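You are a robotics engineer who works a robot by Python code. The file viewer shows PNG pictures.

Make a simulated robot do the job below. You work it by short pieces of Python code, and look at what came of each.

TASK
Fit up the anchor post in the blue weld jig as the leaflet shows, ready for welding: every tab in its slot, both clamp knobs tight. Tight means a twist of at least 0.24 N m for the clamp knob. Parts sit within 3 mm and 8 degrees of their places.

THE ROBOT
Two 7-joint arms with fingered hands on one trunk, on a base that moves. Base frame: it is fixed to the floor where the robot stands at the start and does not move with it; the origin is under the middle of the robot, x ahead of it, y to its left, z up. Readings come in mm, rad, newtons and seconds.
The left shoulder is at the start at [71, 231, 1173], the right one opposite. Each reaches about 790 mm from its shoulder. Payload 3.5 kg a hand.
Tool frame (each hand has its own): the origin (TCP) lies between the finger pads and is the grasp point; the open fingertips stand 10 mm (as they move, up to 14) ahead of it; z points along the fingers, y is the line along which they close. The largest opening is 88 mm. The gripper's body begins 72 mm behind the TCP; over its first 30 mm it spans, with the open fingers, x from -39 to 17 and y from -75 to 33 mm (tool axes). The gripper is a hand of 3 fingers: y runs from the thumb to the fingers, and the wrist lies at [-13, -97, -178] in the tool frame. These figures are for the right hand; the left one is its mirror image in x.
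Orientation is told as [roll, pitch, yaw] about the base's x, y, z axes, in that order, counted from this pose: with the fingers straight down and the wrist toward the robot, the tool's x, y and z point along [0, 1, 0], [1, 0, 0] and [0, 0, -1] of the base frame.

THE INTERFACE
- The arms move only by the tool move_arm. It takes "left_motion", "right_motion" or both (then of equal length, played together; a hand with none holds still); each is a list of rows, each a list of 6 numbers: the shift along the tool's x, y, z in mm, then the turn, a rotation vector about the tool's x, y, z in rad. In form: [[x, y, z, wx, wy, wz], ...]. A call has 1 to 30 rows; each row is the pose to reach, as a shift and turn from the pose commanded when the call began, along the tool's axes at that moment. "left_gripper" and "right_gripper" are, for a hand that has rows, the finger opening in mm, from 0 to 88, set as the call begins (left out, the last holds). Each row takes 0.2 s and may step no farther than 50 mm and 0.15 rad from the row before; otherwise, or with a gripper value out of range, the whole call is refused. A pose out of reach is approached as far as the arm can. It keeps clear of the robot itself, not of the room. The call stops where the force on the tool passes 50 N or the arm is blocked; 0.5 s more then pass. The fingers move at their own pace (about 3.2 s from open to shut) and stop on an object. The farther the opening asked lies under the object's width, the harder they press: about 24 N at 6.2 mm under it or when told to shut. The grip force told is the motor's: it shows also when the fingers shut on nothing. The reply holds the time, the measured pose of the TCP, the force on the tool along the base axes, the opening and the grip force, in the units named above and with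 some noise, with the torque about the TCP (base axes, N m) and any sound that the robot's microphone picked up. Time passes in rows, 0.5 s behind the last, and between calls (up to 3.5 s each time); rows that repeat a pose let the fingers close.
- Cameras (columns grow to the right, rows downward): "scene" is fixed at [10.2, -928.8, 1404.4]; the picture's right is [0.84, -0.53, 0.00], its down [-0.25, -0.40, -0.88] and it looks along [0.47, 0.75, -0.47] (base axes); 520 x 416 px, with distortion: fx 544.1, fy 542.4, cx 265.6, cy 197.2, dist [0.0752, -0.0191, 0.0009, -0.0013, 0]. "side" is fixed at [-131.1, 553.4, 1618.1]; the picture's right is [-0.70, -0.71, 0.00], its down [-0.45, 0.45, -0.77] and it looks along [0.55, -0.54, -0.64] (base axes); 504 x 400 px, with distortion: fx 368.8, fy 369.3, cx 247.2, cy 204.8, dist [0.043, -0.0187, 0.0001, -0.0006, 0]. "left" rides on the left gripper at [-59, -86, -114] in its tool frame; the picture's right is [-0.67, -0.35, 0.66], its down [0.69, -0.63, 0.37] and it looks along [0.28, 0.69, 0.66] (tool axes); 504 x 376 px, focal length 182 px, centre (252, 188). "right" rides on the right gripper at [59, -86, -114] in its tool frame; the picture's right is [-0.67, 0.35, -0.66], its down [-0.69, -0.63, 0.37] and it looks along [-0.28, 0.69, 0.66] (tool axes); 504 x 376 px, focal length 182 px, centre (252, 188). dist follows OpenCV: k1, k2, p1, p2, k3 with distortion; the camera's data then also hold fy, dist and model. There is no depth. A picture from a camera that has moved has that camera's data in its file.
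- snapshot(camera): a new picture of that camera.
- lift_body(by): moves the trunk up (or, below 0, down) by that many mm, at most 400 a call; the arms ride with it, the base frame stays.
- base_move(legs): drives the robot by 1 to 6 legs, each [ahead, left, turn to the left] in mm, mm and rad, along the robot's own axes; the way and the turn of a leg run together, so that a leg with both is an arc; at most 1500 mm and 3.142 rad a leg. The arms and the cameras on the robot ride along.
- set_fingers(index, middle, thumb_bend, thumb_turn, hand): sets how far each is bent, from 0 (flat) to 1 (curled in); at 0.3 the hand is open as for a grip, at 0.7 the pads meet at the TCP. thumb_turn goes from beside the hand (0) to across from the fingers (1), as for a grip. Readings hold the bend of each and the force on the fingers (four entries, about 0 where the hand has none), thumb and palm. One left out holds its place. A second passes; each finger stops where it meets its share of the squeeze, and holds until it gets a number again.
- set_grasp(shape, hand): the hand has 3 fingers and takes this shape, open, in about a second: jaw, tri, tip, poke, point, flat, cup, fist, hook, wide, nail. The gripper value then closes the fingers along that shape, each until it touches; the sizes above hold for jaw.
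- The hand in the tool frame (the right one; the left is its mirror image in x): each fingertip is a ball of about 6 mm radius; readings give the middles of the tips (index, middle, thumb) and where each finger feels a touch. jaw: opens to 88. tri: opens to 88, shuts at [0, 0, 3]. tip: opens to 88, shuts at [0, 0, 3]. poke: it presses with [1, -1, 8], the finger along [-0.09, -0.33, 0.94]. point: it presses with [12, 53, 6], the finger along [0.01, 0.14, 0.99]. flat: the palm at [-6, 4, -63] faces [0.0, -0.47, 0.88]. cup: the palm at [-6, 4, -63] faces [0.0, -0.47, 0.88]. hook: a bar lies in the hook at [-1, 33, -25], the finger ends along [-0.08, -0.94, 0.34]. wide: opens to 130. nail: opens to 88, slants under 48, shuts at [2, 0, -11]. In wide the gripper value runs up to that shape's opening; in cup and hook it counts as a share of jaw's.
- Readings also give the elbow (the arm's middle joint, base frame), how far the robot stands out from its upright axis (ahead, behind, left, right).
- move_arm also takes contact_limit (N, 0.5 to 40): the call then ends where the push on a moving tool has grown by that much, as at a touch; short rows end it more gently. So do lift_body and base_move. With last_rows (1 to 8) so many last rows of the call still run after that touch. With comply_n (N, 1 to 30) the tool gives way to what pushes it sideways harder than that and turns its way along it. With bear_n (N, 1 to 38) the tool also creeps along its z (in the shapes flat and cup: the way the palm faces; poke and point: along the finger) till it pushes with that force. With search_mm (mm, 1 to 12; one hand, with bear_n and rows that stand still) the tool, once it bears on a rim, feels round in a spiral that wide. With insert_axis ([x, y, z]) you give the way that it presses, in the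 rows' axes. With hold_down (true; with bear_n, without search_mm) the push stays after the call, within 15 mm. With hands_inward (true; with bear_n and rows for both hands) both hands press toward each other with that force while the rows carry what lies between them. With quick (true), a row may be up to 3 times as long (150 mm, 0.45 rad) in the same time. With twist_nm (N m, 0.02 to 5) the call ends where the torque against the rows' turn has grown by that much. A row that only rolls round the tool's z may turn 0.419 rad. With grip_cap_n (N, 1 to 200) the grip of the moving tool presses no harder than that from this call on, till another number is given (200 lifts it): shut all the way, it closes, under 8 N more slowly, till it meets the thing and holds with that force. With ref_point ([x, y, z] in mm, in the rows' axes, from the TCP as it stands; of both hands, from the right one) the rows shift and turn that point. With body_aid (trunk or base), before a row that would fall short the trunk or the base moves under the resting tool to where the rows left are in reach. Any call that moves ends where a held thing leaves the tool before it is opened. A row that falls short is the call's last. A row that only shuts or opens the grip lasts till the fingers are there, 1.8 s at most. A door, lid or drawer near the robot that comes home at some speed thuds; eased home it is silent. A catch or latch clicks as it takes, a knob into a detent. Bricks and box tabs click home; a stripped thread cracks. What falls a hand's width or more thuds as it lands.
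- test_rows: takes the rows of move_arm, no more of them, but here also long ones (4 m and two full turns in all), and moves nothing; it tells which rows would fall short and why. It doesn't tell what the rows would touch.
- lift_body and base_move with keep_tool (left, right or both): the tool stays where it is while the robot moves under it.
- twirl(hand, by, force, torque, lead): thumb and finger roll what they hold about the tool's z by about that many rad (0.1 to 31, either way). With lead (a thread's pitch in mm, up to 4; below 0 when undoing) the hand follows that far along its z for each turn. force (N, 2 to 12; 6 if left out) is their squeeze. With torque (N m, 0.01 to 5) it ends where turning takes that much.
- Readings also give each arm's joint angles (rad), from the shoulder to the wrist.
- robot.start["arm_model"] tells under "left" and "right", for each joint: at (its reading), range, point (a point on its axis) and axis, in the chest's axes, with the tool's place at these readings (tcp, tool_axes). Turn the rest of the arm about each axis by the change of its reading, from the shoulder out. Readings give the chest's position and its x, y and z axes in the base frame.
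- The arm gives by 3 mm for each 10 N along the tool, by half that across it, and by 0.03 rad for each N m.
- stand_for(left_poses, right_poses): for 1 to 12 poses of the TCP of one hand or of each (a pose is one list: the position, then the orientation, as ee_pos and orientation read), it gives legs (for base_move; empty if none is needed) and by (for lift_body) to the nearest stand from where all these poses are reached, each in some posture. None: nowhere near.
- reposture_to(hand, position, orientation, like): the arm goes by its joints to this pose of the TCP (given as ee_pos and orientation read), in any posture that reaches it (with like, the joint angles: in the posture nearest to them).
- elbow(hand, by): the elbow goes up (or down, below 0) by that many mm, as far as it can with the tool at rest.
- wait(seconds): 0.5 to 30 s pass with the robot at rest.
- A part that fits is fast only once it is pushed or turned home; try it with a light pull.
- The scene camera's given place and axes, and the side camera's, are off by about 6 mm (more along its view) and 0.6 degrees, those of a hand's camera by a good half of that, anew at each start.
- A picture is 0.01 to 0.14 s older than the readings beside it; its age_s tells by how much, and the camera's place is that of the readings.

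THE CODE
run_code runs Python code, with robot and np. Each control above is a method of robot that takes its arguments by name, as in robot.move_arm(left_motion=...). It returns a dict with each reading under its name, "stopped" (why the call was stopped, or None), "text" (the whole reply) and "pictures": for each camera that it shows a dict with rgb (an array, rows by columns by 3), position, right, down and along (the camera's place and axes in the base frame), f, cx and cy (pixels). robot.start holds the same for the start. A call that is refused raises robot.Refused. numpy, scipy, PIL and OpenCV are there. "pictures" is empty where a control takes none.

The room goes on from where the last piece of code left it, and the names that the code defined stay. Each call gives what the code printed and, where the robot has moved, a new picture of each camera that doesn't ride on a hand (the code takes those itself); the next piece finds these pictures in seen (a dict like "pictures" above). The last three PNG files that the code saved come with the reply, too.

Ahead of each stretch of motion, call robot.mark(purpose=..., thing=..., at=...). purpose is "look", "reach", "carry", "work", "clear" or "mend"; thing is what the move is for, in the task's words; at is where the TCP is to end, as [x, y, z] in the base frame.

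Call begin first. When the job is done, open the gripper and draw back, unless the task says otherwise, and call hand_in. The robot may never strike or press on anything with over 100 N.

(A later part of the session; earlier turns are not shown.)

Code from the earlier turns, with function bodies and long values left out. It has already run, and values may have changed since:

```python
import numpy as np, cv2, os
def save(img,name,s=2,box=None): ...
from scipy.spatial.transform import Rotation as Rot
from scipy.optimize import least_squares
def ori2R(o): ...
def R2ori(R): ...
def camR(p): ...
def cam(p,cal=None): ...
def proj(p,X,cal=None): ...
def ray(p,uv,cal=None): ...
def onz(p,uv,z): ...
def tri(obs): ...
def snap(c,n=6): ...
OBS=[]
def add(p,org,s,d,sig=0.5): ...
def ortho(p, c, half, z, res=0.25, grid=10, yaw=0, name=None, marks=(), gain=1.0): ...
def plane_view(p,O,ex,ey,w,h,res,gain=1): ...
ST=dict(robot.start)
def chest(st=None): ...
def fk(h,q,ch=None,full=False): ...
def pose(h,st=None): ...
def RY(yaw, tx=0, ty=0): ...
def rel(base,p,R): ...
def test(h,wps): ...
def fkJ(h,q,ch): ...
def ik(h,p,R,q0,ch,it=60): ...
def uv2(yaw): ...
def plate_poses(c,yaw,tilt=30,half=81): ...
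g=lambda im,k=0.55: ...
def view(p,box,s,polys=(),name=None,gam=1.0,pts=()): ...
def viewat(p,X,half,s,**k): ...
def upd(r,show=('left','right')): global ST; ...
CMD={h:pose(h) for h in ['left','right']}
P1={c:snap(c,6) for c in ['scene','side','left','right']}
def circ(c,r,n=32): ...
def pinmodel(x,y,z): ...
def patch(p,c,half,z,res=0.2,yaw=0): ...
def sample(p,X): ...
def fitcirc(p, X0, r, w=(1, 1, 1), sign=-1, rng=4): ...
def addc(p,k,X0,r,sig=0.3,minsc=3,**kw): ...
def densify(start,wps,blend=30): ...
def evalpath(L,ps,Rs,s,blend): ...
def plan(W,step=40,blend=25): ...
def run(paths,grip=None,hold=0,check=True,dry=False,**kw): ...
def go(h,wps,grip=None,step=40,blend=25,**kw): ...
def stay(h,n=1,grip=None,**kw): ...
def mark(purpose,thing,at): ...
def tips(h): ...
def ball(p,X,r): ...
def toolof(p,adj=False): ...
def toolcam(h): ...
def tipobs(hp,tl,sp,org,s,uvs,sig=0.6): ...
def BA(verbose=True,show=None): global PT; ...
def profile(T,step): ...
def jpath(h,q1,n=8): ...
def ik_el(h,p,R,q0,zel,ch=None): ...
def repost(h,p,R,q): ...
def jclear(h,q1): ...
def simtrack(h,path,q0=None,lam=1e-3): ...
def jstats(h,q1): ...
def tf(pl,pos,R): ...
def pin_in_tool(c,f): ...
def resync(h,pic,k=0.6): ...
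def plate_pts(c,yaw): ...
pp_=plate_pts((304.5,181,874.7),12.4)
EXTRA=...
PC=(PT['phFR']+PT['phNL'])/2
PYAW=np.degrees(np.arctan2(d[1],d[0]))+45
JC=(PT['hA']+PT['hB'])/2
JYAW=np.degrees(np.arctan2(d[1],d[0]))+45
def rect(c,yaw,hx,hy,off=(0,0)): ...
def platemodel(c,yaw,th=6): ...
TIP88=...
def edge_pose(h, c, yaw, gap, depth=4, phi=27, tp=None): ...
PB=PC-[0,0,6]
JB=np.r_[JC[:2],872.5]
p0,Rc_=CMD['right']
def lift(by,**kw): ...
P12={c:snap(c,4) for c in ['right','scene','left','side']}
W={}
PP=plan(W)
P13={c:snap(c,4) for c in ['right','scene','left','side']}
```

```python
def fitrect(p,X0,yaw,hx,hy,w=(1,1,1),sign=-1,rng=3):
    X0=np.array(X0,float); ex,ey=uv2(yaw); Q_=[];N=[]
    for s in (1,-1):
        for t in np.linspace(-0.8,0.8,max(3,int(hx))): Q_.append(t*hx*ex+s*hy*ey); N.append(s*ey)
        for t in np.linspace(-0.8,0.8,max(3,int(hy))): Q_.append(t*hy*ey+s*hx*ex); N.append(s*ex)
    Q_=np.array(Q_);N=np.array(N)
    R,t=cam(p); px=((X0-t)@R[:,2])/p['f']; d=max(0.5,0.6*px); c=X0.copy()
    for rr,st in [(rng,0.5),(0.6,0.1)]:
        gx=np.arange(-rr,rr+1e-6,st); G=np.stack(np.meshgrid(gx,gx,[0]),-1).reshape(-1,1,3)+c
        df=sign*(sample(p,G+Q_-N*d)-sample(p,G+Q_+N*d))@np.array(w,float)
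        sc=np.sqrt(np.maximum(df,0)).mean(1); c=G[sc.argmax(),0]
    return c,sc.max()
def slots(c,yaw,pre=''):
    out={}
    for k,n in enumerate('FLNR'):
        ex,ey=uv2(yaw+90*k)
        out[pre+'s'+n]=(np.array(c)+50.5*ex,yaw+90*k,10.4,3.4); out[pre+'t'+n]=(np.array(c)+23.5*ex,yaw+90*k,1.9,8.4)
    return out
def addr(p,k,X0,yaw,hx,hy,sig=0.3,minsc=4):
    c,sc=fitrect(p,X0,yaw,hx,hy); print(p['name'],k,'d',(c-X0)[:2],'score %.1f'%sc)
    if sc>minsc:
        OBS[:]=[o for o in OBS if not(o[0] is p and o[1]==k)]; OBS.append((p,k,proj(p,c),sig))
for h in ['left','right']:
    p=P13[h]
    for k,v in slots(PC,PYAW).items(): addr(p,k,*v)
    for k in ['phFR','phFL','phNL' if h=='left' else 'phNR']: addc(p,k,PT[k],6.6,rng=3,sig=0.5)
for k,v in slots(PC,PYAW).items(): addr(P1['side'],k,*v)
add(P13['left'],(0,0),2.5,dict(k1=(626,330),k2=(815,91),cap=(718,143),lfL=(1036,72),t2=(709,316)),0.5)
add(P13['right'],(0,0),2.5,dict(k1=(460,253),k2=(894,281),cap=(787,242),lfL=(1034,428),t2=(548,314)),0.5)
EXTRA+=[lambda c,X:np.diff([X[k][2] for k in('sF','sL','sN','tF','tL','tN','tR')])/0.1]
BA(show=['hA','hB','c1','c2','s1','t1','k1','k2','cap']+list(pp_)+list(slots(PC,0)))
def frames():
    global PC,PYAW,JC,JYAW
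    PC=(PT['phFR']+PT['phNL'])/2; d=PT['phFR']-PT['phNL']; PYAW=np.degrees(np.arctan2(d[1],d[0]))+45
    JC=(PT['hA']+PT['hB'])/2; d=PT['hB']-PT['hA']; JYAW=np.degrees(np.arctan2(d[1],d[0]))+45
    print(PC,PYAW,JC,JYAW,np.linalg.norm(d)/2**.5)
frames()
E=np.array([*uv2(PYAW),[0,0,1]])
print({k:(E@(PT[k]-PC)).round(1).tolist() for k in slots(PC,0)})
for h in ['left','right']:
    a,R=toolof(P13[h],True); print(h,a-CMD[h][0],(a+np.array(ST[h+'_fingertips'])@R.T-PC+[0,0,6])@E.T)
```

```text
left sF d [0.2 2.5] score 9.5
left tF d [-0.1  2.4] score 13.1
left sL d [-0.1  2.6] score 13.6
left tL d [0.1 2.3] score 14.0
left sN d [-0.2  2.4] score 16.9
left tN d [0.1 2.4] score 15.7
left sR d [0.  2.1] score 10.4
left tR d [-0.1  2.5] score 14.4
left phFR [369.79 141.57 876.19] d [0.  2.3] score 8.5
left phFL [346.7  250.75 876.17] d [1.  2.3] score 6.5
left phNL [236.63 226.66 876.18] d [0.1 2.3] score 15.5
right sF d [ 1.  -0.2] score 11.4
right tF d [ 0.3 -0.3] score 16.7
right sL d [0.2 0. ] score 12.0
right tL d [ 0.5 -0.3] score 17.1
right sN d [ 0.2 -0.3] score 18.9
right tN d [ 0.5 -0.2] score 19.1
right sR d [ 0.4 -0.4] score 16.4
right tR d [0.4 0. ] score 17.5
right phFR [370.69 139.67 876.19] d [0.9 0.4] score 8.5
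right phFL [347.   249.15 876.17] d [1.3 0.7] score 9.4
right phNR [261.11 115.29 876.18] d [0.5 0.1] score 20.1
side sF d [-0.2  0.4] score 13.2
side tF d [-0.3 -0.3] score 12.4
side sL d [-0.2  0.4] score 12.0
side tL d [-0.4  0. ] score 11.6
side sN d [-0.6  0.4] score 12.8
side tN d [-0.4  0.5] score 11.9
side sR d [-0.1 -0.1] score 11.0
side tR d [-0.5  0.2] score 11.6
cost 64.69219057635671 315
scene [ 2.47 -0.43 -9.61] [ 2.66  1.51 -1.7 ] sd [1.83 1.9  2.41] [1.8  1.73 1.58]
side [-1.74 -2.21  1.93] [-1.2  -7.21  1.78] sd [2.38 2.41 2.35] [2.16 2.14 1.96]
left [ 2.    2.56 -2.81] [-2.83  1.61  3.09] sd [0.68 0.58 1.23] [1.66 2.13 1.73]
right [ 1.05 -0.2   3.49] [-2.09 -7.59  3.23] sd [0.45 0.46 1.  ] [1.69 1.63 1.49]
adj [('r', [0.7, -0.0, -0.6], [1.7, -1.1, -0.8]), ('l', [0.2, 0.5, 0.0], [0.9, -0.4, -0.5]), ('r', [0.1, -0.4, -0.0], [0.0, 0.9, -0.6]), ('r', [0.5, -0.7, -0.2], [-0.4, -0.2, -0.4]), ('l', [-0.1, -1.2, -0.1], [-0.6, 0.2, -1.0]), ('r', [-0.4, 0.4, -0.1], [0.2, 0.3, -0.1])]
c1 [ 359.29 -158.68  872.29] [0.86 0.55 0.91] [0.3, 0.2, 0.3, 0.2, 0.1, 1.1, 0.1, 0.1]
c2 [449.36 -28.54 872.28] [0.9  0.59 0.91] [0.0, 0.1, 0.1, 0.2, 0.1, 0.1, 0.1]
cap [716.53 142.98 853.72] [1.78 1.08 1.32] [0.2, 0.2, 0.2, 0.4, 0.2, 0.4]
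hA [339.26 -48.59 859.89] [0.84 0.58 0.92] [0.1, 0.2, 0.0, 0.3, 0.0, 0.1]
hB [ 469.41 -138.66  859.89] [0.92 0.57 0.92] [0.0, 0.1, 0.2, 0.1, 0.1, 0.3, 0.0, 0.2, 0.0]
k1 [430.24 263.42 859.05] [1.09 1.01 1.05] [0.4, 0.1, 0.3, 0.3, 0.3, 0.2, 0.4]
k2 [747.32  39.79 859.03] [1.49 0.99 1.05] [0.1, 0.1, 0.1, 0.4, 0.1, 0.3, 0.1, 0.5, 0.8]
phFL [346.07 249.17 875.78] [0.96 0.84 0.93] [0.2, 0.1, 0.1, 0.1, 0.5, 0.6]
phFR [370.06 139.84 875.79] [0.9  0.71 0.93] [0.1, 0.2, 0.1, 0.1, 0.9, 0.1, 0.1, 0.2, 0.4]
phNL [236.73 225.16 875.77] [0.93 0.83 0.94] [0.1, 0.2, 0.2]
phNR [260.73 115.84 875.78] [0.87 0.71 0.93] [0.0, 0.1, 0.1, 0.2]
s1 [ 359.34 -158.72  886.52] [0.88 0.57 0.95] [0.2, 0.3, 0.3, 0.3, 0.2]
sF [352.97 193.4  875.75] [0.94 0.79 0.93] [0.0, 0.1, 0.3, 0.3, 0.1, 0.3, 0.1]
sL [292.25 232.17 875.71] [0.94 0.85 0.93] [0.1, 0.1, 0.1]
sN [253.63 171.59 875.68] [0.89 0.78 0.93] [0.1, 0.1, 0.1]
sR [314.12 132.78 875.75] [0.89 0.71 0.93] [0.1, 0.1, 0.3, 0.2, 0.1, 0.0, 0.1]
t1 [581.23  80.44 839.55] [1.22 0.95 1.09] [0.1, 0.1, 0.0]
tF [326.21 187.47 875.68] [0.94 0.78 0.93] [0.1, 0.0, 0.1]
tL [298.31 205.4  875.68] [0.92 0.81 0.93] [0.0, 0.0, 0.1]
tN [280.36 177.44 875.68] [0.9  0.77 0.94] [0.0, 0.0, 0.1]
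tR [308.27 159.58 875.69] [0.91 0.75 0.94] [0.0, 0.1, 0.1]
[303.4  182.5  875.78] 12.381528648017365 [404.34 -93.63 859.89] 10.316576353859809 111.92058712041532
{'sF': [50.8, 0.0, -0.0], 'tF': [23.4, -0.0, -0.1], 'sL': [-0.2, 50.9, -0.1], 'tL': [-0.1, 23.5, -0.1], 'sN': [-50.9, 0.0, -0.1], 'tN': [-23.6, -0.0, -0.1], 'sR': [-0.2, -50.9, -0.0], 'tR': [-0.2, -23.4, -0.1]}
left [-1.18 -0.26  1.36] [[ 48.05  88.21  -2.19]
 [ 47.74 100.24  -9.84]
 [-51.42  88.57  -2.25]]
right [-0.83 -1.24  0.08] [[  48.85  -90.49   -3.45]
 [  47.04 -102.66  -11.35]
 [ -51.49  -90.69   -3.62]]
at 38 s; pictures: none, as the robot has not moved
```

```python
for h in CMD: CMD[h]=toolof(P13[h],True)
PB=PC-[0,0,6]
TIP88['right']=np.array(ST['right_fingertips'])
W={h:[edge_pose(h,PB,PYAW,5.2)] for h in CMD}
run(plan(W,step=8))
def both(path,bear=20,**kw):
    # path: list of (shift, yaw change in deg) of the plate's middle PM
    PPs={h:[] for h in CMD}
    for d,dy in path:
        Rz=Rot.from_euler('z',dy,degrees=True).as_matrix()
        for h in CMD: PPs[h].append((PM+np.array(d,float)+Rz@(CMD[h][0]-PM),Rz@CMD[h][1]))
    if bear: kw.update(bear_n=bear,hands_inward=True)
    return run(PPs,**kw)
PM=PB.copy()
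r=both([((0,0,0),0)]*4,check=False)
```

```text
t 38.8 stopped: None {'left_touch': [None, None, [-7.0, -50.8, 0.6]], "left joints allow a turn about the tool's z of": [0.524, -0.873], "right joints allow a turn about the tool's z of": [0.873, -2.443]}
  left pos [285.2, 263.8, 868.0] ori [-27.22   0.63  15.81] F [0.2, 1.1, 0.5] T [-0.01, 0.01, 0.0] open 87.8 grip 0.1
     q [0.747, 1.381, -1.552, 2.14, 0.056, -0.778, 2.588] elbow [58.0, 515.9, 1211.8] tips [[-4.9, 49.3, 2.3], [9.3, 49.7, 3.6], [0.6, -50.0, 0.5]] ff [0.0, 0.1, 0.1, 0.1, 0.4, 0.0]
  right pos [321.9, 102.2, 866.2] ori [26.99  0.97  9.63] F [-0.5, -0.6, 0.3] T [-0.02, -0.01, -0.01] open 87.9 grip 0.0
     q [0.646, 0.248, -1.037, 1.628, 0.564, -1.183, 1.632] elbow [127.0, -267.5, 1018.2] tips [[4.6, 49.8, 1.7], [-9.9, 48.7, 3.2], [-0.6, -50.4, 1.2]] ff [0.0, 0.1, 0.0, 0.1, 0.2, 0.1]
   err left [-0.65  0.41  1.95] [-4.42  0.85  2.42]
   err right [0.6  0.39 0.04] [ 0.57 -2.02  0.36]
t 40.1 stopped: None {'left_mean force': [-2.69, 10.28, -0.31], 'left_touch': [[-5.1, 47.6, -0.8], None, [0.9, -50.2, -2.8]], 'right_mean force': [2.31, -10.26, -0.03], 'right_touch': [[5.2, 45.8, -2.9], None, [-0.4, -48.9, -3.8]], "left joints allow a turn about the tool's z of": [0.698, -0.873], "right joints allow a turn about the tool's z of": [0.698, -2.443]}
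  left pos [287.9, 257.9, 867.8] ori [-26.76   0.52  16.04] F [-5.0, 16.2, -1.5] T [-0.02, -0.07, -0.1] open 88.0 grip 0.1
     q [0.757, 1.358, -1.55, 2.143, 0.094, -0.817, 2.574] elbow [61.3, 513.0, 1205.8] tips [[-2.0, 48.6, 2.2], [9.3, 49.7, 3.6], [5.9, -50.4, 0.3]] ff [7.0, 0.0, 0.0, 0.0, 9.4, 0.0]
  right pos [321.9, 109.4, 865.5] ori [26.47  0.97  9.22] F [4.6, -16.1, 0.4] T [0.07, -0.02, -0.02] open 86.8 grip 0.0
     q [0.648, 0.22, -1.037, 1.613, 0.552, -1.206, 1.644] elbow [126.9, -257.7, 1012.1] tips [[2.0, 49.1, 1.7], [-9.9, 48.7, 3.2], [-5.3, -51.0, 0.7]] ff [7.9, 0.0, 0.0, 0.0, 7.7, 0.0]
at 40 s; pictures: scene, side
```

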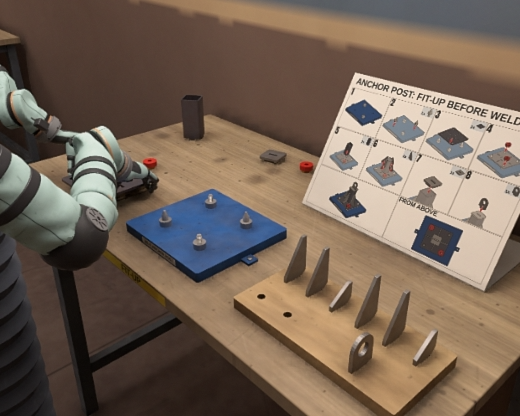

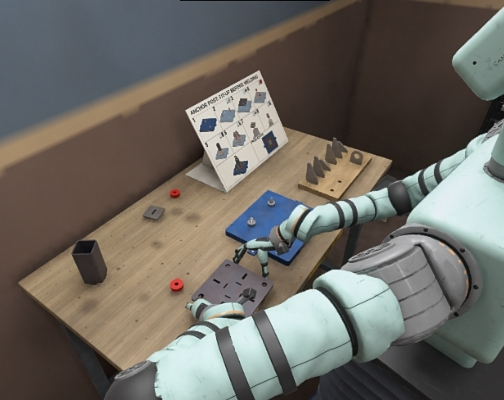

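```python
JB=np.r_[JC[:2],872.2]
mark('carry','base plate',edge_pose('right',JB,JYAW,0)[0])
r=both([((0,0,z),0) for z in (1,3,6,10,13,15)],bear=20)
PM=PM+[0,0,15]
P14={c:snap(c,4) for c in ['right','scene','left','side']}
def platefit(pics,c0,yaw0,holes=False,verbose=True,rngs=(4,1.5),skip=()):
    x=np.r_[c0,0,0,np.radians(yaw0)]
    loc={}
    for k,n in enumerate('FLNR'):
        ex,ey=uv2(90*k); loc['s'+n]=(50.9*ex,90*k,10.4,3.4); loc['t'+n]=(23.5*ex,90*k,1.9,8.4)
    for rng in rngs:
        Rm=Rot.from_euler('xyz',x[3:]).as_matrix(); ob=[]
        for p in pics:
            H,Wd=p['rgb'].shape[:2]
            for k,(l,yw,hx,hy) in loc.items():
                if (p['name'],k) in skip: continue
                X=x[:3]+Rm@l; uv=proj(p,X)
                if not(10<uv[0]<Wd-10 and 10<uv[1]<H-10): continue
                c,sc=fitrect(p,X,yw+np.degrees(x[5]),hx,hy,rng=rng)
                if sc>7: ob.append((p,l,proj(p,c),k))
        f=lambda x:np.concatenate([proj(p,x[:3]+Rot.from_euler('xyz',x[3:]).apply(l))-uv for p,l,uv,k in ob]+[x[3:5]*5])
        s=least_squares(f,x,loss='soft_l1',f_scale=0.4); x=s.x
    if verbose: print([p['name'] for p in pics],len(ob),x[:3],np.degrees(x[3:]),'rms %.2f'%np.sqrt((s.fun**2).mean()))
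    return x
for ks in (['left'],['right'],['left','right','side']): x=platefit([P14[k] for k in ks],PC+[0,0,12],PYAW)
view(P14['left'],(0,0,504,376),2.5,platemodel(x[:3],np.degrees(x[5])),'a.png',0.7)
view(P14['right'],(0,0,504,376),2.5,platemodel(x[:3],np.degrees(x[5])),'b.png',0.7);
```

```text
t 41.8 stopped: None {'left_touch': [[-8.8, 50.0, -0.8], None, [-3.9, -48.7, -3.0]], 'right_touch': [[8.6, 47.3, -3.2], None, [2.2, -48.5, -4.4]], "left joints allow a turn about the tool's z of": [0.698, -0.873], "right joints allow a turn about the tool's z of": [0.698, -2.618]}
  left pos [286.9, 261.2, 881.1] ori [-26.76   0.63  16.04] F [-7.6, 24.0, -4.6] T [-0.1, -0.03, -0.21] open 86.5 grip 0.0
     q [0.775, 1.398, -1.545, 2.182, 0.129, -0.813, 2.553] elbow [59.3, 513.4, 1217.7] tips [[-6.8, 50.3, 2.7], [9.3, 49.7, 3.6], [1.2, -50.6, 1.3]] ff [10.3, 0.0, 0.1, 0.0, 14.5, 0.0]
  right pos [323.5, 106.2, 878.6] ori [26.36  1.09  9.28] F [6.1, -23.5, -5.4] T [0.09, 0.04, 0.12] open 87.5 grip 0.1
     q [0.654, 0.23, -1.016, 1.653, 0.586, -1.255, 1.644] elbow [127.1, -263.5, 1018.4] tips [[5.0, 49.9, 2.3], [-9.9, 48.7, 3.2], [-0.2, -49.6, 0.7]] ff [11.6, 0.1, 0.0, 0.0, 13.4, 0.1]
['left'] 8 [304.31 182.98 891.35] [ 0.31  0.5  12.71] rms 0.07
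['right'] 8 [304.83 182.37 890.66] [ 0.33  0.31 12.83] rms 0.05
['left', 'right', 'side'] 23 [304.9  182.53 890.58] [ 0.19  0.04 12.77] rms 0.19
at 42 s; pictures: scene, side, a.png, b.png
```

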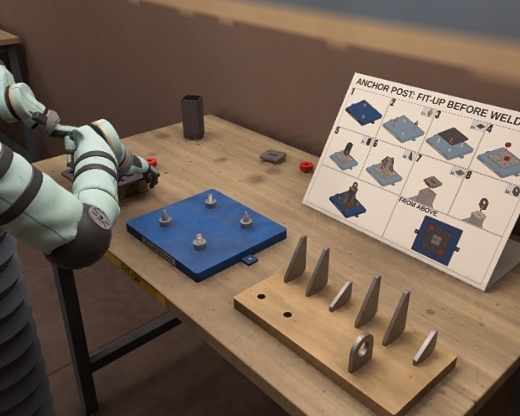

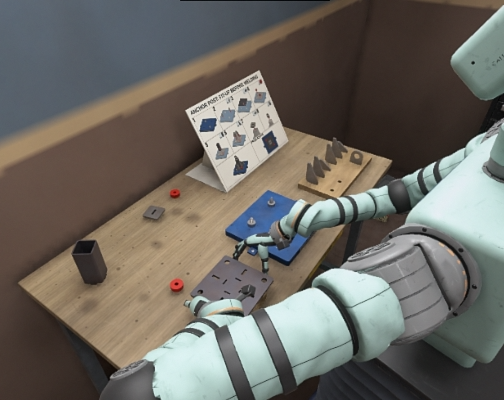

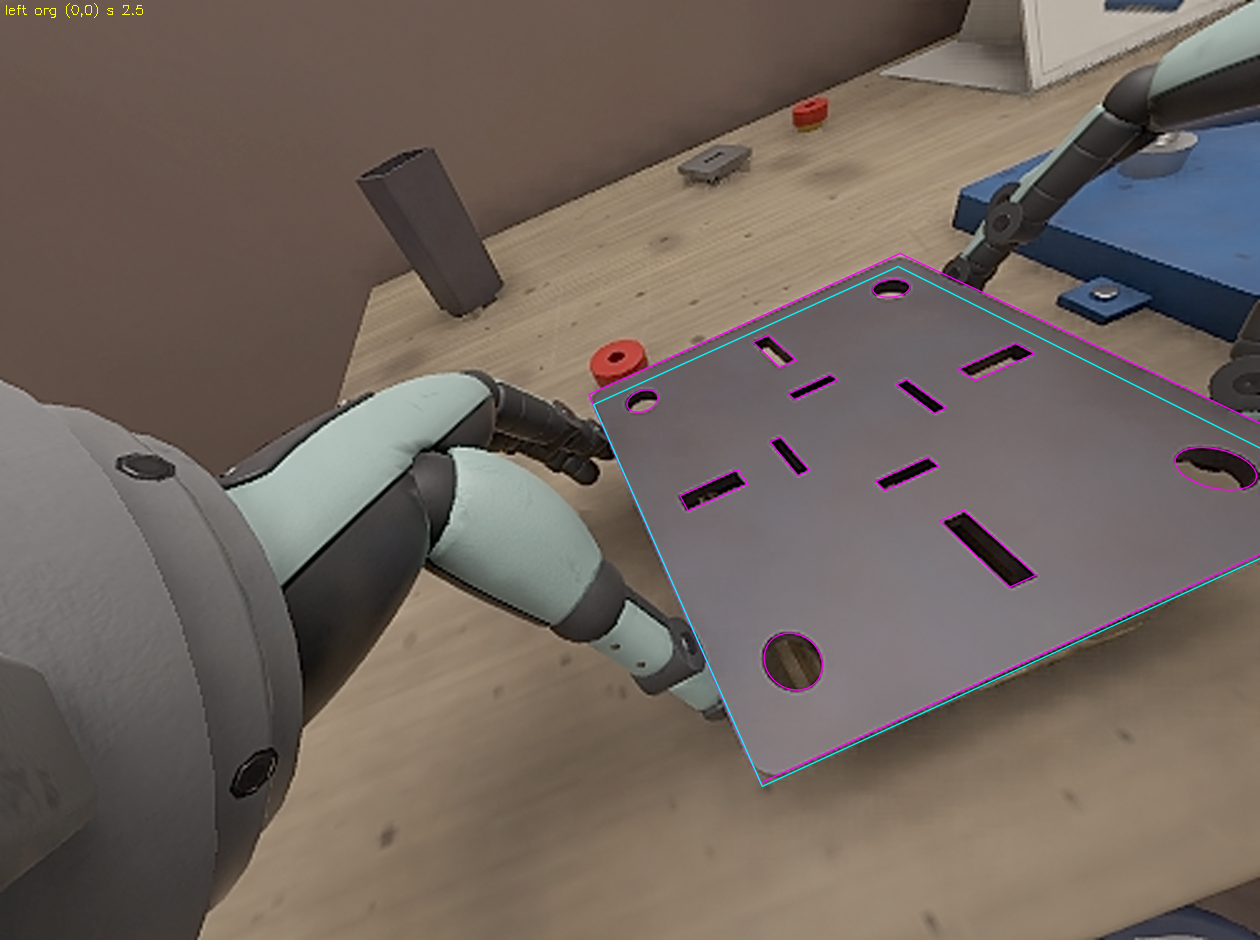

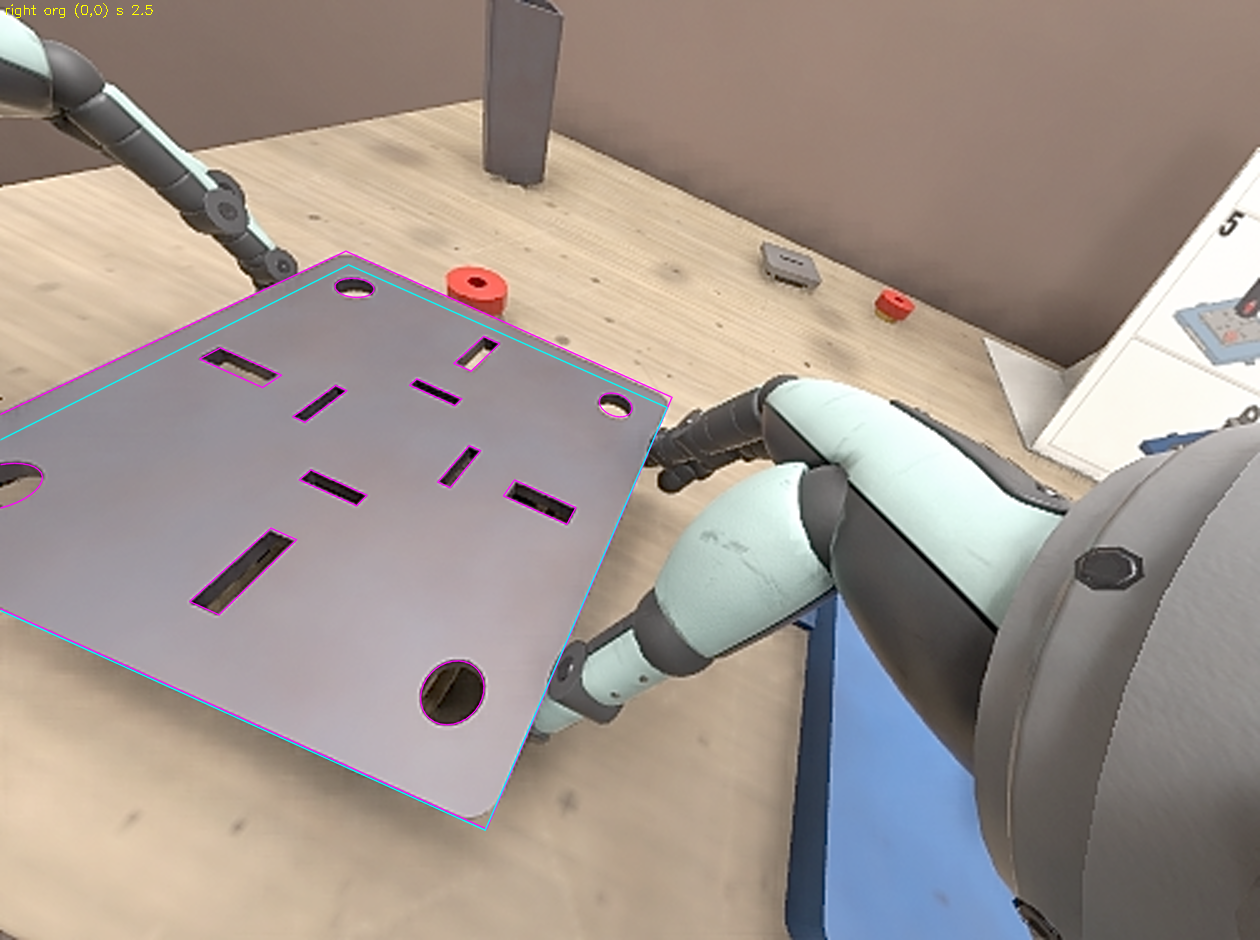

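```python
PM=np.array([304.8,182.5,884.7]); dyaw=JYAW-12.78
end=np.r_[JC[:2],900.]
Lp,ps,Rs=densify((PM,np.eye(3)),[(np.r_[PM[:2],932]+[4,-10,0],np.eye(3)),(np.r_[JC[:2],932],np.eye(3)),(end,np.eye(3))])
s=profile(Lp[-1],20); pts=evalpath(Lp,ps,Rs,s,22)
path=[(p-PM,dyaw*min(1,si/Lp[-1]/0.9)) for (p,_),si in zip(pts,s)]; print(len(path))
r=both(path,bear=20)
P15={c:snap(c,4) for c in ['right','scene','left','side']}
for ks in (['left'],['right'],['left','right','scene']): x=platefit([P15[k] for k in ks],end+[0,0,6],JYAW)
jm=[(circ(PT[k]+[0,0,32],2),1) for k in('hA','hB')]+[(circ(PT[k],5),1) for k in('s1','s2')]+[(rect(JC,JYAW,110,110),1)]
view(P15['left'],(0,0,504,376),2.5,platemodel(x[:3],np.degrees(x[5]))+jm,'a.png',0.7)
view(P15['right'],(0,0,504,376),2.5,platemodel(x[:3],np.degrees(x[5]))+jm,'b.png',0.7)
viewat(P15['scene'],end,85,6,polys=platemodel(x[:3],np.degrees(x[5]))+jm,name='c.png',gam=0.7);
```

```text
22
t 46.7 stopped: None {"left joints allow a turn about the tool's z of": [2.793, -1.047], "right joints allow a turn about the tool's z of": [1.571, -0.349]}
  left pos [397.4, -62.6, 897.9] ori [-26.64   0.74  13.41] F [-0.2, -1.1, 0.6] T [0.01, -0.02, -0.02] open 86.9 grip 0.1
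     q [1.091, 0.391, -1.4, 1.578, 0.696, -1.319, 2.443] elbow [215.9, 275.0, 1122.5] tips [[-5.1, 46.3, 3.4], [9.3, 49.7, 3.6], [-0.8, -50.3, 0.8]] ff [0.1, 0.1, 0.1, 0.0, 0.0, 0.0]
  right pos [409.7, -127.3, 894.5] ori [26.99  1.2   7.22] F [0.5, -0.1, -0.2] T [-0.02, 0.02, -0.03] open 82.5 grip 0.1
     q [0.576, 0.75, -0.747, 1.693, 1.061, -0.953, 1.11] elbow [105.9, -415.8, 1067.4] tips [[5.6, 49.7, 2.5], [-9.9, 48.7, 3.2], [0.0, -49.7, 0.8]] ff [0.0, 0.1, 0.0, 0.1, 0.1, 0.0]
['left'] 0 [404.34 -93.63 906.  ] [ 0.    0.   10.32] rms 0.00
['right'] 0 [404.34 -93.63 906.  ] [ 0.    0.   10.32] rms 0.00
['left', 'right', 'scene'] 0 [404.34 -93.63 906.  ] [ 0.    0.   10.32] rms 0.00
at 47 s; pictures: scene, side, a.png, b.png, c.png
```

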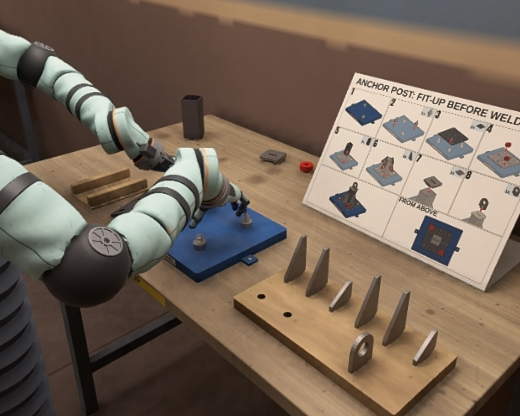

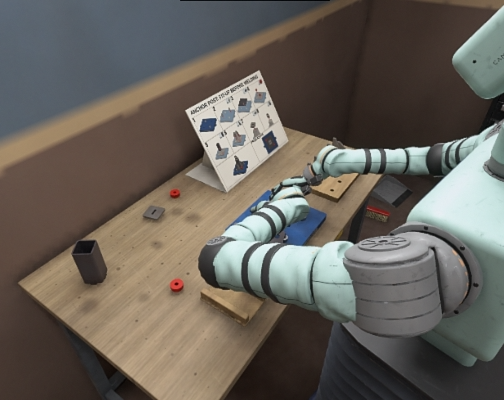

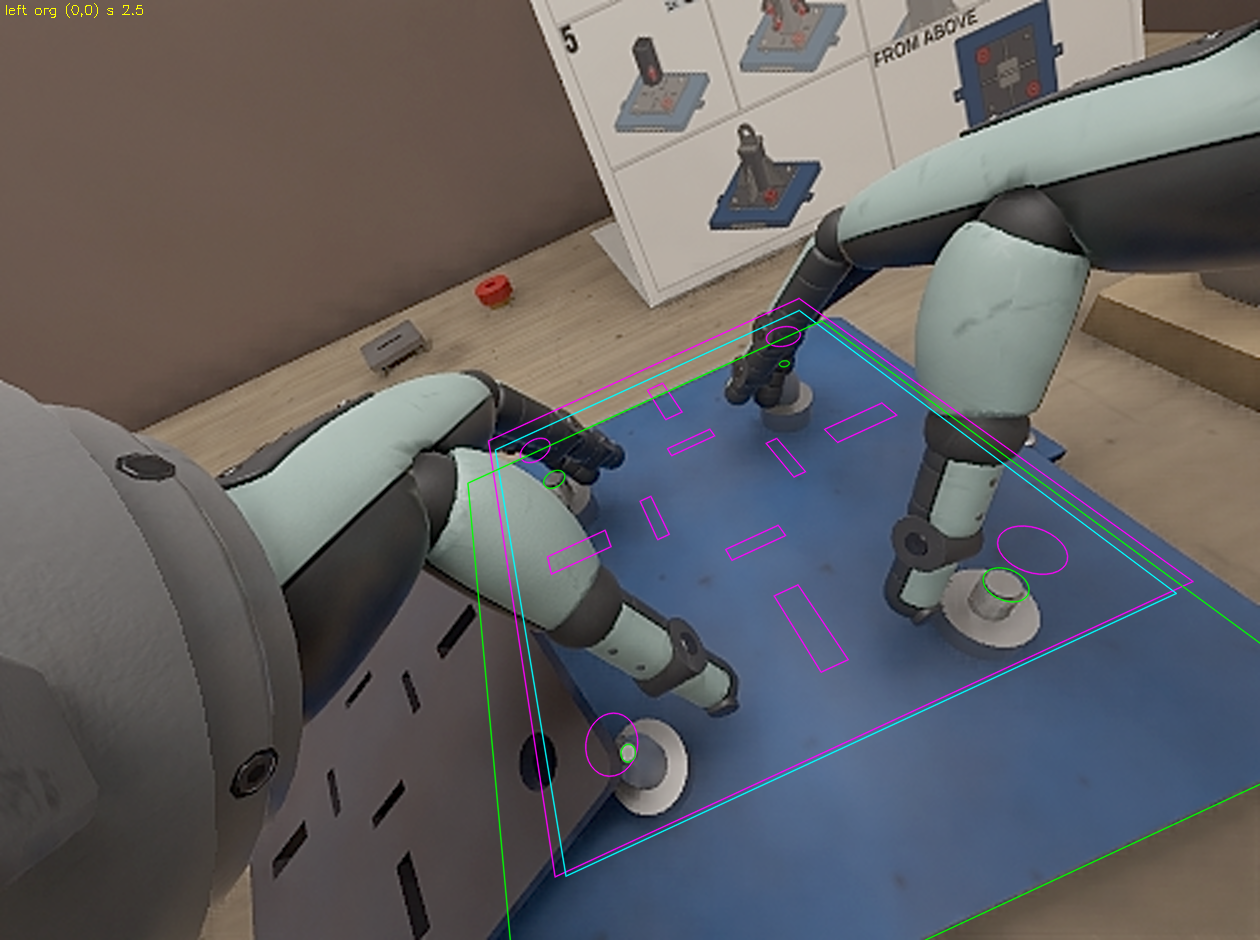

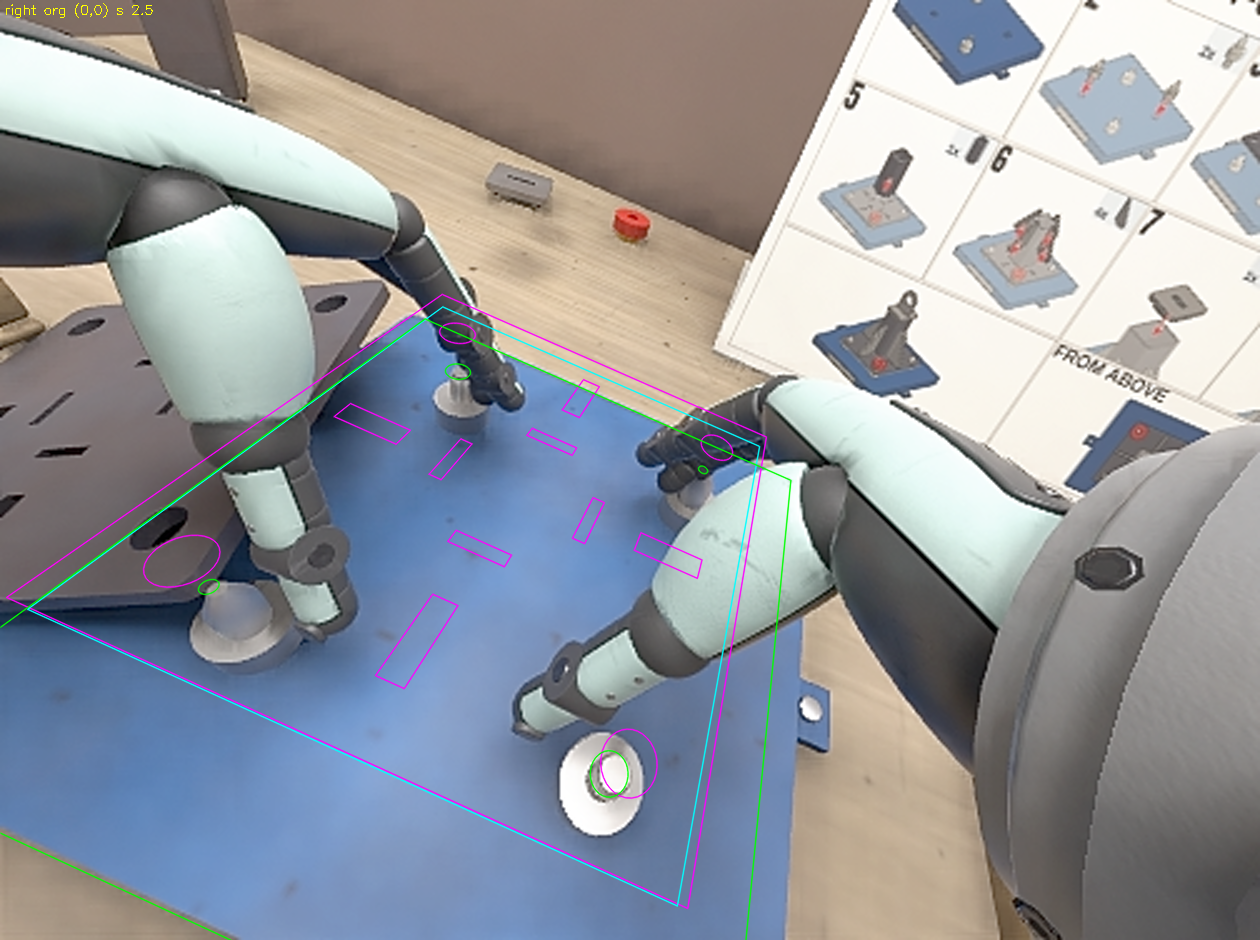

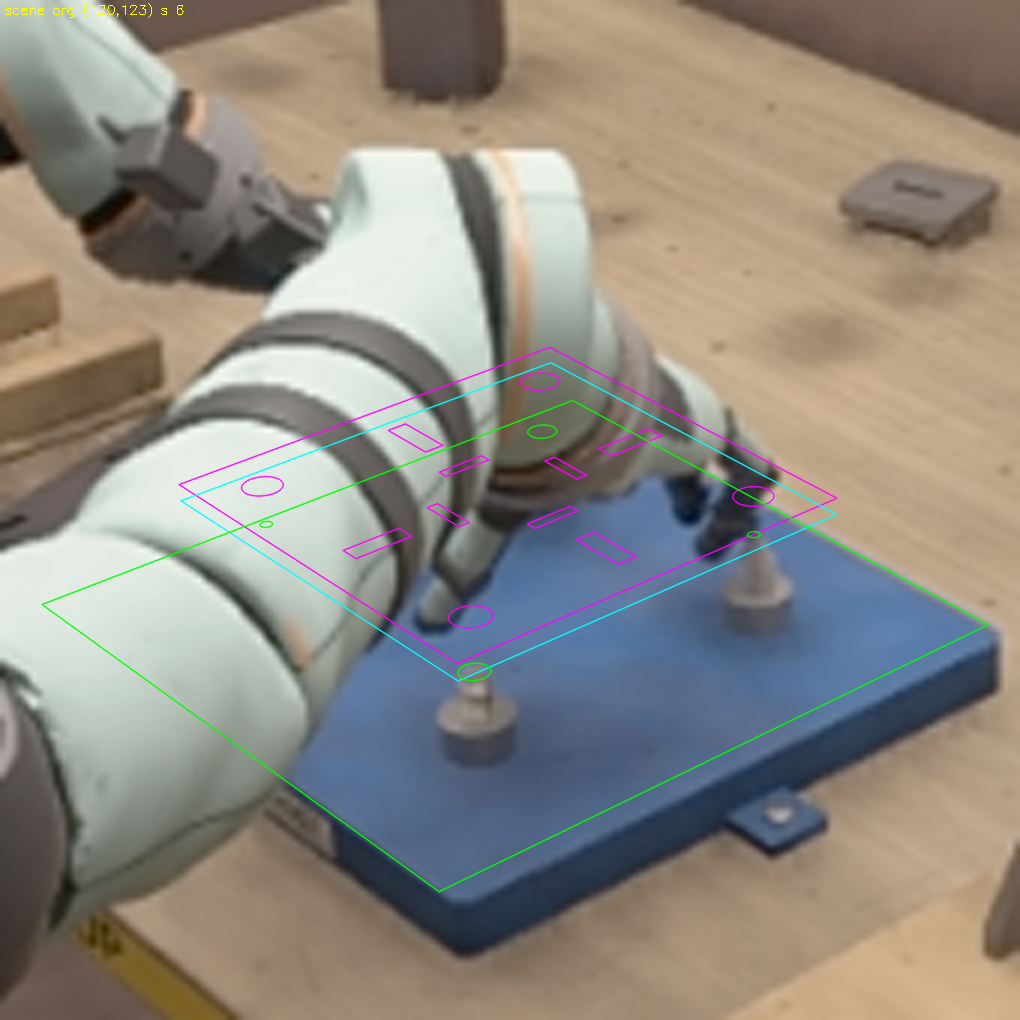

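```python
print(r['text'])
view(P15['left'],(0,0,504,376),2.5,[],'a.png',0.6)
view(P15['right'],(0,80,200,290),5,pinmodel(*PT['hA']),'b.png',0.6)
view(P15['side'],(170,180,340,340),6,[],'c.png',0.7);
```

```text
t: 46.7
left_ee_pos: [397.4, -62.6, 897.9]
left_orientation: [-0.465, 0.013, 0.234]
left_force: [-0.2, -1.1, 0.6]
left_torque: [0.01, -0.02, -0.02]
left_opening: 86.9
left_grasp_force: 0.1
left_shape: jaw
left_bend: [0.33, 0.3, 0.33, 0.97]
left_finger forces: [0.1, 0.1, 0.1, 0.0, 0.0, 0.0]
left_fingertips: [[-5.1, 46.3, 3.4], [9.3, 49.7, 3.6], [-0.8, -50.3, 0.8]]
left_joint angles: [1.091, 0.391, -1.4, 1.578, 0.696, -1.319, 2.443]
left_elbow: [215.9, 275.0, 1122.5]
right_ee_pos: [409.7, -127.3, 894.5]
right_orientation: [0.471, 0.021, 0.126]
right_force: [0.5, -0.1, -0.2]
right_torque: [-0.02, 0.02, -0.03]
right_opening: 82.5
right_grasp_force: 0.1
right_shape: jaw
right_bend: [0.3, 0.31, 0.34, 0.97]
right_finger forces: [0.0, 0.1, 0.0, 0.1, 0.1, 0.0]
right_fingertips: [[5.6, 49.7, 2.5], [-9.9, 48.7, 3.2], [0.0, -49.7, 0.8]]
right_joint angles: [0.576, 0.75, -0.747, 1.693, 1.061, -0.953, 1.11]
right_elbow: [105.9, -415.8, 1067.4]
left joints allow a turn about the tool's z of: [2.793, -1.047]
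right joints allow a turn about the tool's z of: [1.571, -0.349]
trunk travel left (down, up): [-328.0, 127.0]
robot x, y, heading: [-90.3, 4.0, -0.002]
stands out: [567.0, 231.0, 334.0, 492.0]
chest position: [-105.0, 0.4, 1253.3]
chest axes: [[0.9989, 0.0001, -0.0465], [-0.0001, 1.0, 0.001], [0.0465, -0.001, 0.9989]]
at 47 s; pictures: a.png, b.png, c.png
```

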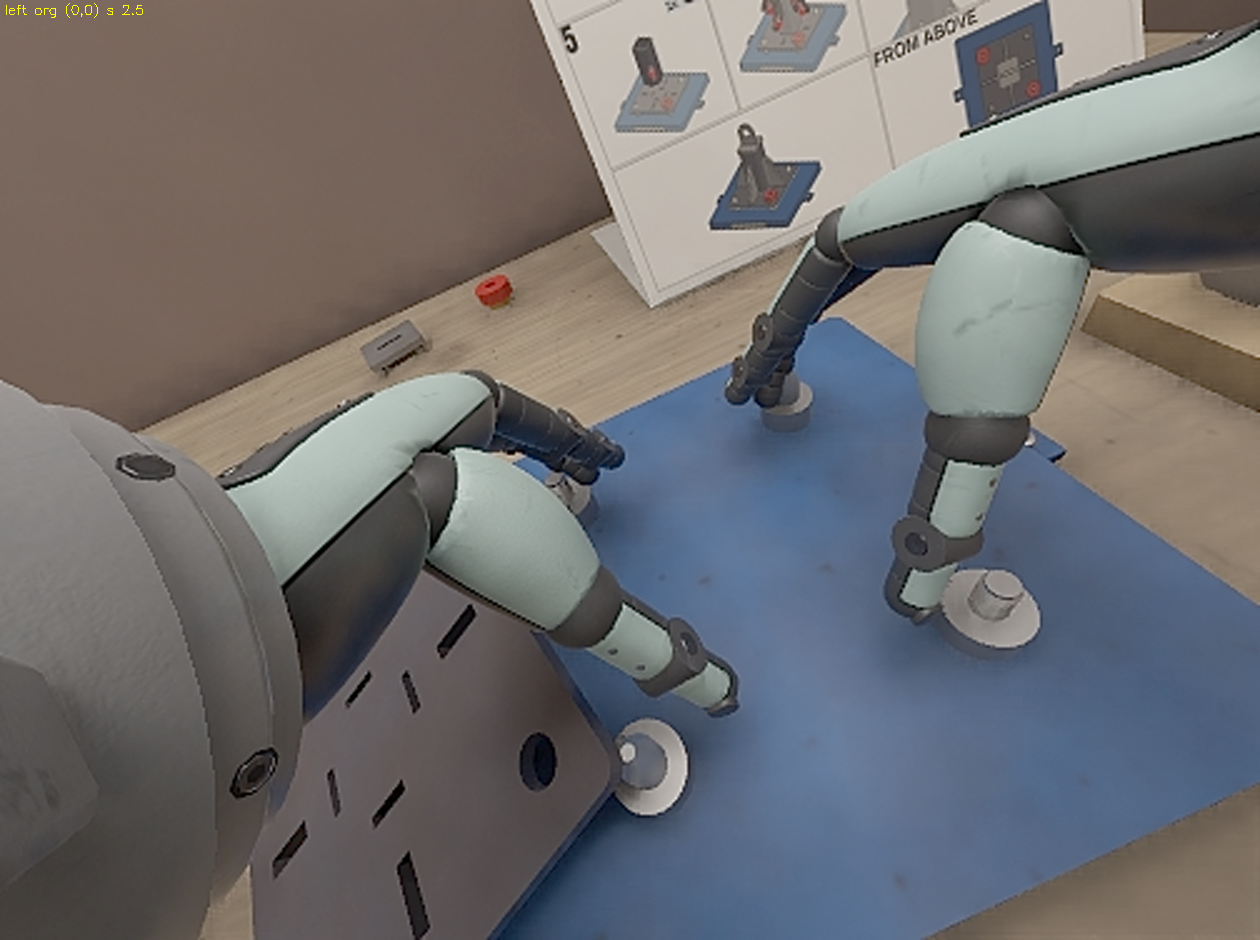

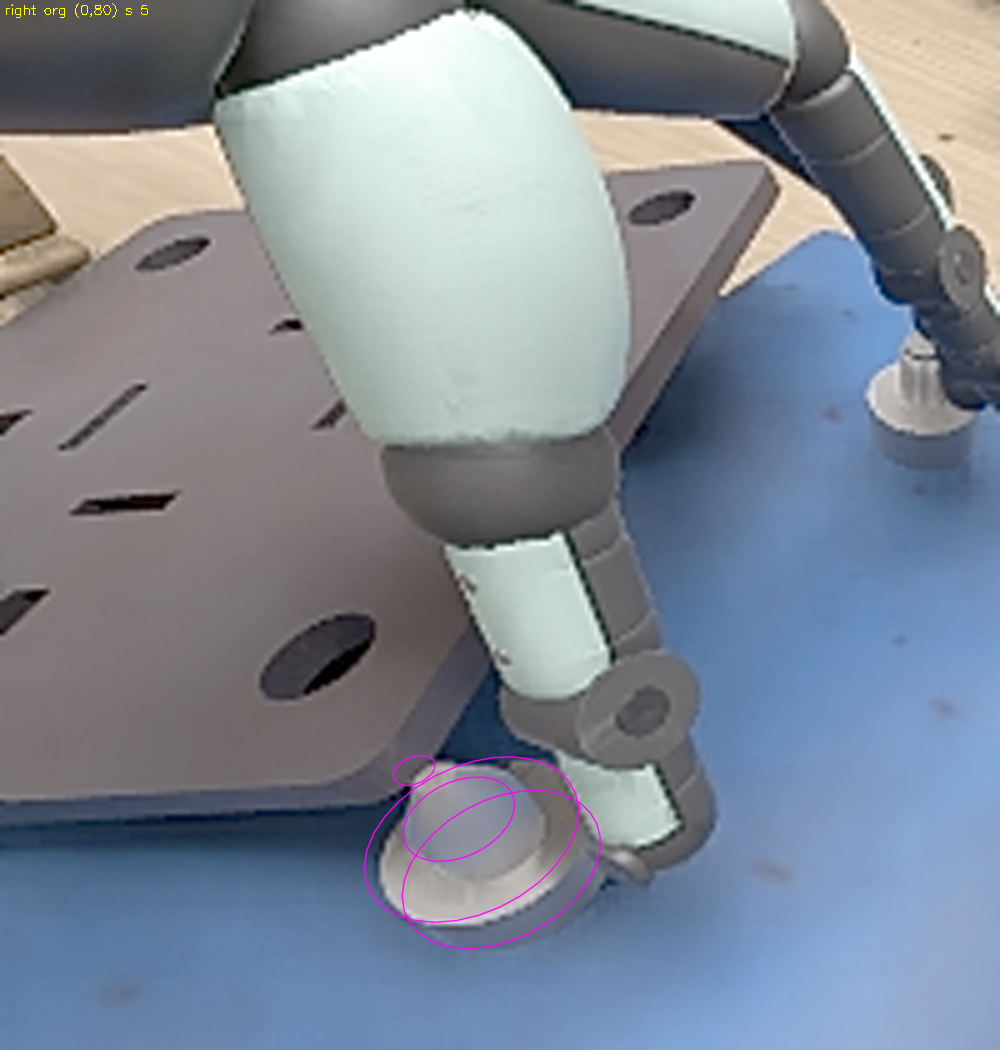

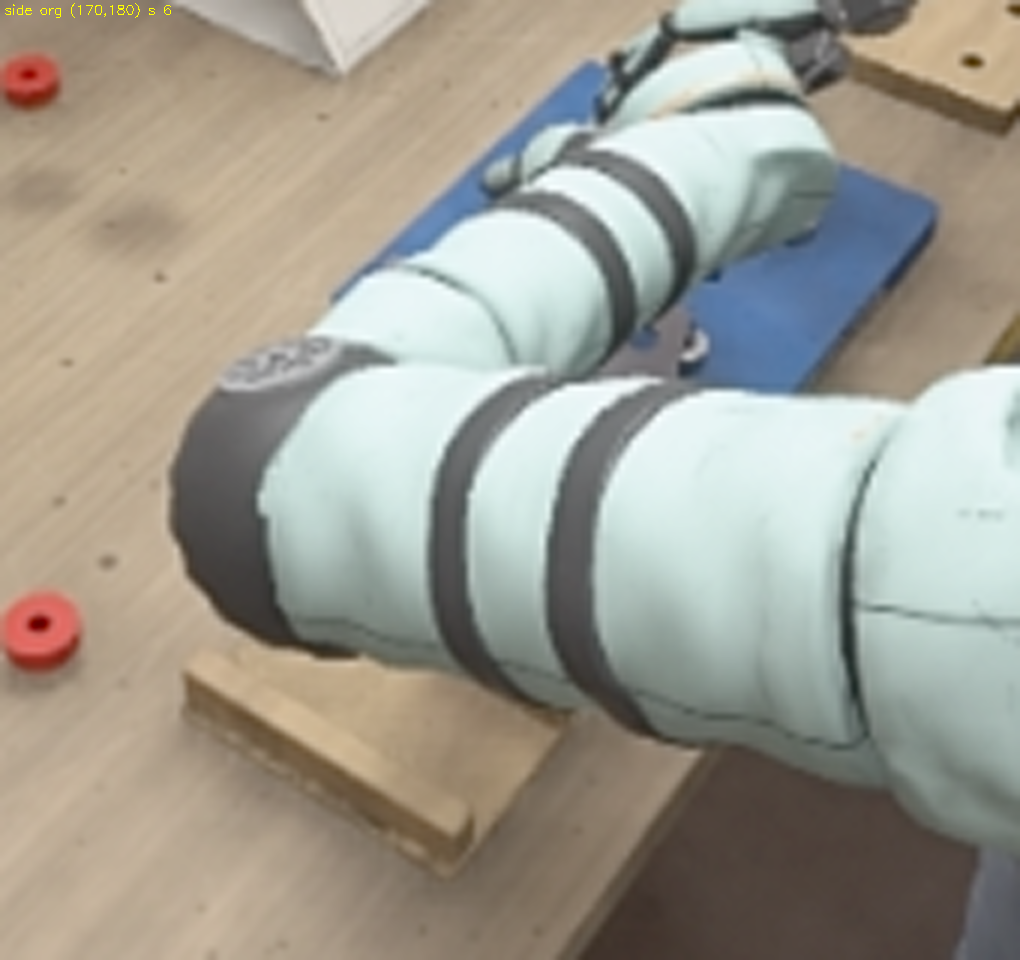

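```python
LOC={'hNR':(-56,-56,0),'hFR':(56,-56,0),'hFL':(56,56,0),'hNL':(-56,56,0),'sR':(0,-50.9,0),'sN':(-50.9,0,0),'sL':(0,50.9,0),'sF':(50.9,0,0),'tR':(0,-23.5,0),'tN':(-23.5,0,0),'tL':(0,23.5,0),'tF':(23.5,0,0)}
ob=[(P15['left'],k,np.array(v)/2.5) for k,v in dict(hNR=(538,762),sR=(457,630),tN=(388,803),tR=(410,692),tF=(358,689),tL=(334,791),sL=(289,850)).items()]
ob+=[(P15['right'],k,np.array([0,80])+np.array(v)/5) for k,v in dict(hNR=(318,656),hFR=(662,207),hFL=(173,253),tN=(124,504),tL=(104,417)).items()]
f=lambda x:np.concatenate([proj(p,x[:3]+Rot.from_euler('xyz',x[3:]).apply(LOC[k]))-uv for p,k,uv in ob])
s=least_squares(f,[380,50,865,-0.2,0,0.4]); XP=s.x; print(XP[:3],np.degrees(XP[3:]),s.fun.round(1))
def pm6(x): 
    Rm=Rot.from_euler('xyz',x[3:]).as_matrix()
    return [((m[0]@Rm.T+x[:3],m[1]) if isinstance(m,tuple) else m@Rm.T+x[:3]) for m in platemodel((0,0,0),0)]
Rm=Rot.from_euler('xyz',XP[3:]).as_matrix(); EJ=np.array([*uv2(JYAW),[0,0,1]])
for n,c in dict(NR=(-75,-75),FR=(75,-75),FL=(75,75),NL=(-75,75)).items():
    X=XP[:3]+Rm@[c[0],c[1],-6]; print(n,X,EJ@(X-JC))
print(EJ@(XP[:3]-JC))
for uv in [(183,660),(210,648),(470,815),(447,840)]: print('batten',onz(P15['side'],np.array([170,180])+np.array(uv)/6,870))
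for uv in [(183,712),(445,875),(572,712)]: print('board',onz(P15['side'],np.array([170,180])+np.array(uv)/6,843))
view(P15['left'],(0,0,504,376),2.5,pm6(XP),'a.png',0.6)
view(P15['scene'],(50,140,230,290),6,pm6(XP),'b.png',0.7);
```

```text
[365.92  52.77 869.07] [-19.76  -0.36  29.68] [-0.1 -0.4  0.3  1.2  0.8 -0.3  0.9 -0.3  0.8  0.3  0.6 -0.4  0.9 -1.3 -0.4 -0.7 -1.5  0.9 -1.1 -0.6 -0.7 -0.6 -0.4 -1. ]
NR [336.6  -47.52 888.3 ] [-58.38  57.49  28.41]
FR [466.92  26.75 889.25] [ 83.13 107.22  29.35]
FL [397.3  149.56 838.54] [ 36.63 240.52 -21.35]
NL [266.98  75.3  837.6 ] [-104.88  190.79  -22.3 ]
[-11.58 150.91   9.18]
batten [364.17 236.95 870.  ]
batten [360.99 225.16 870.  ]
batten [228.23 204.35 870.  ]
batten [226.67 218.32 870.  ]
board [361.11 242.34 843.  ]
board [228.9  217.63 843.  ]
board [245.98 126.79 843.  ]
at 47 s; pictures: a.png, b.png
```

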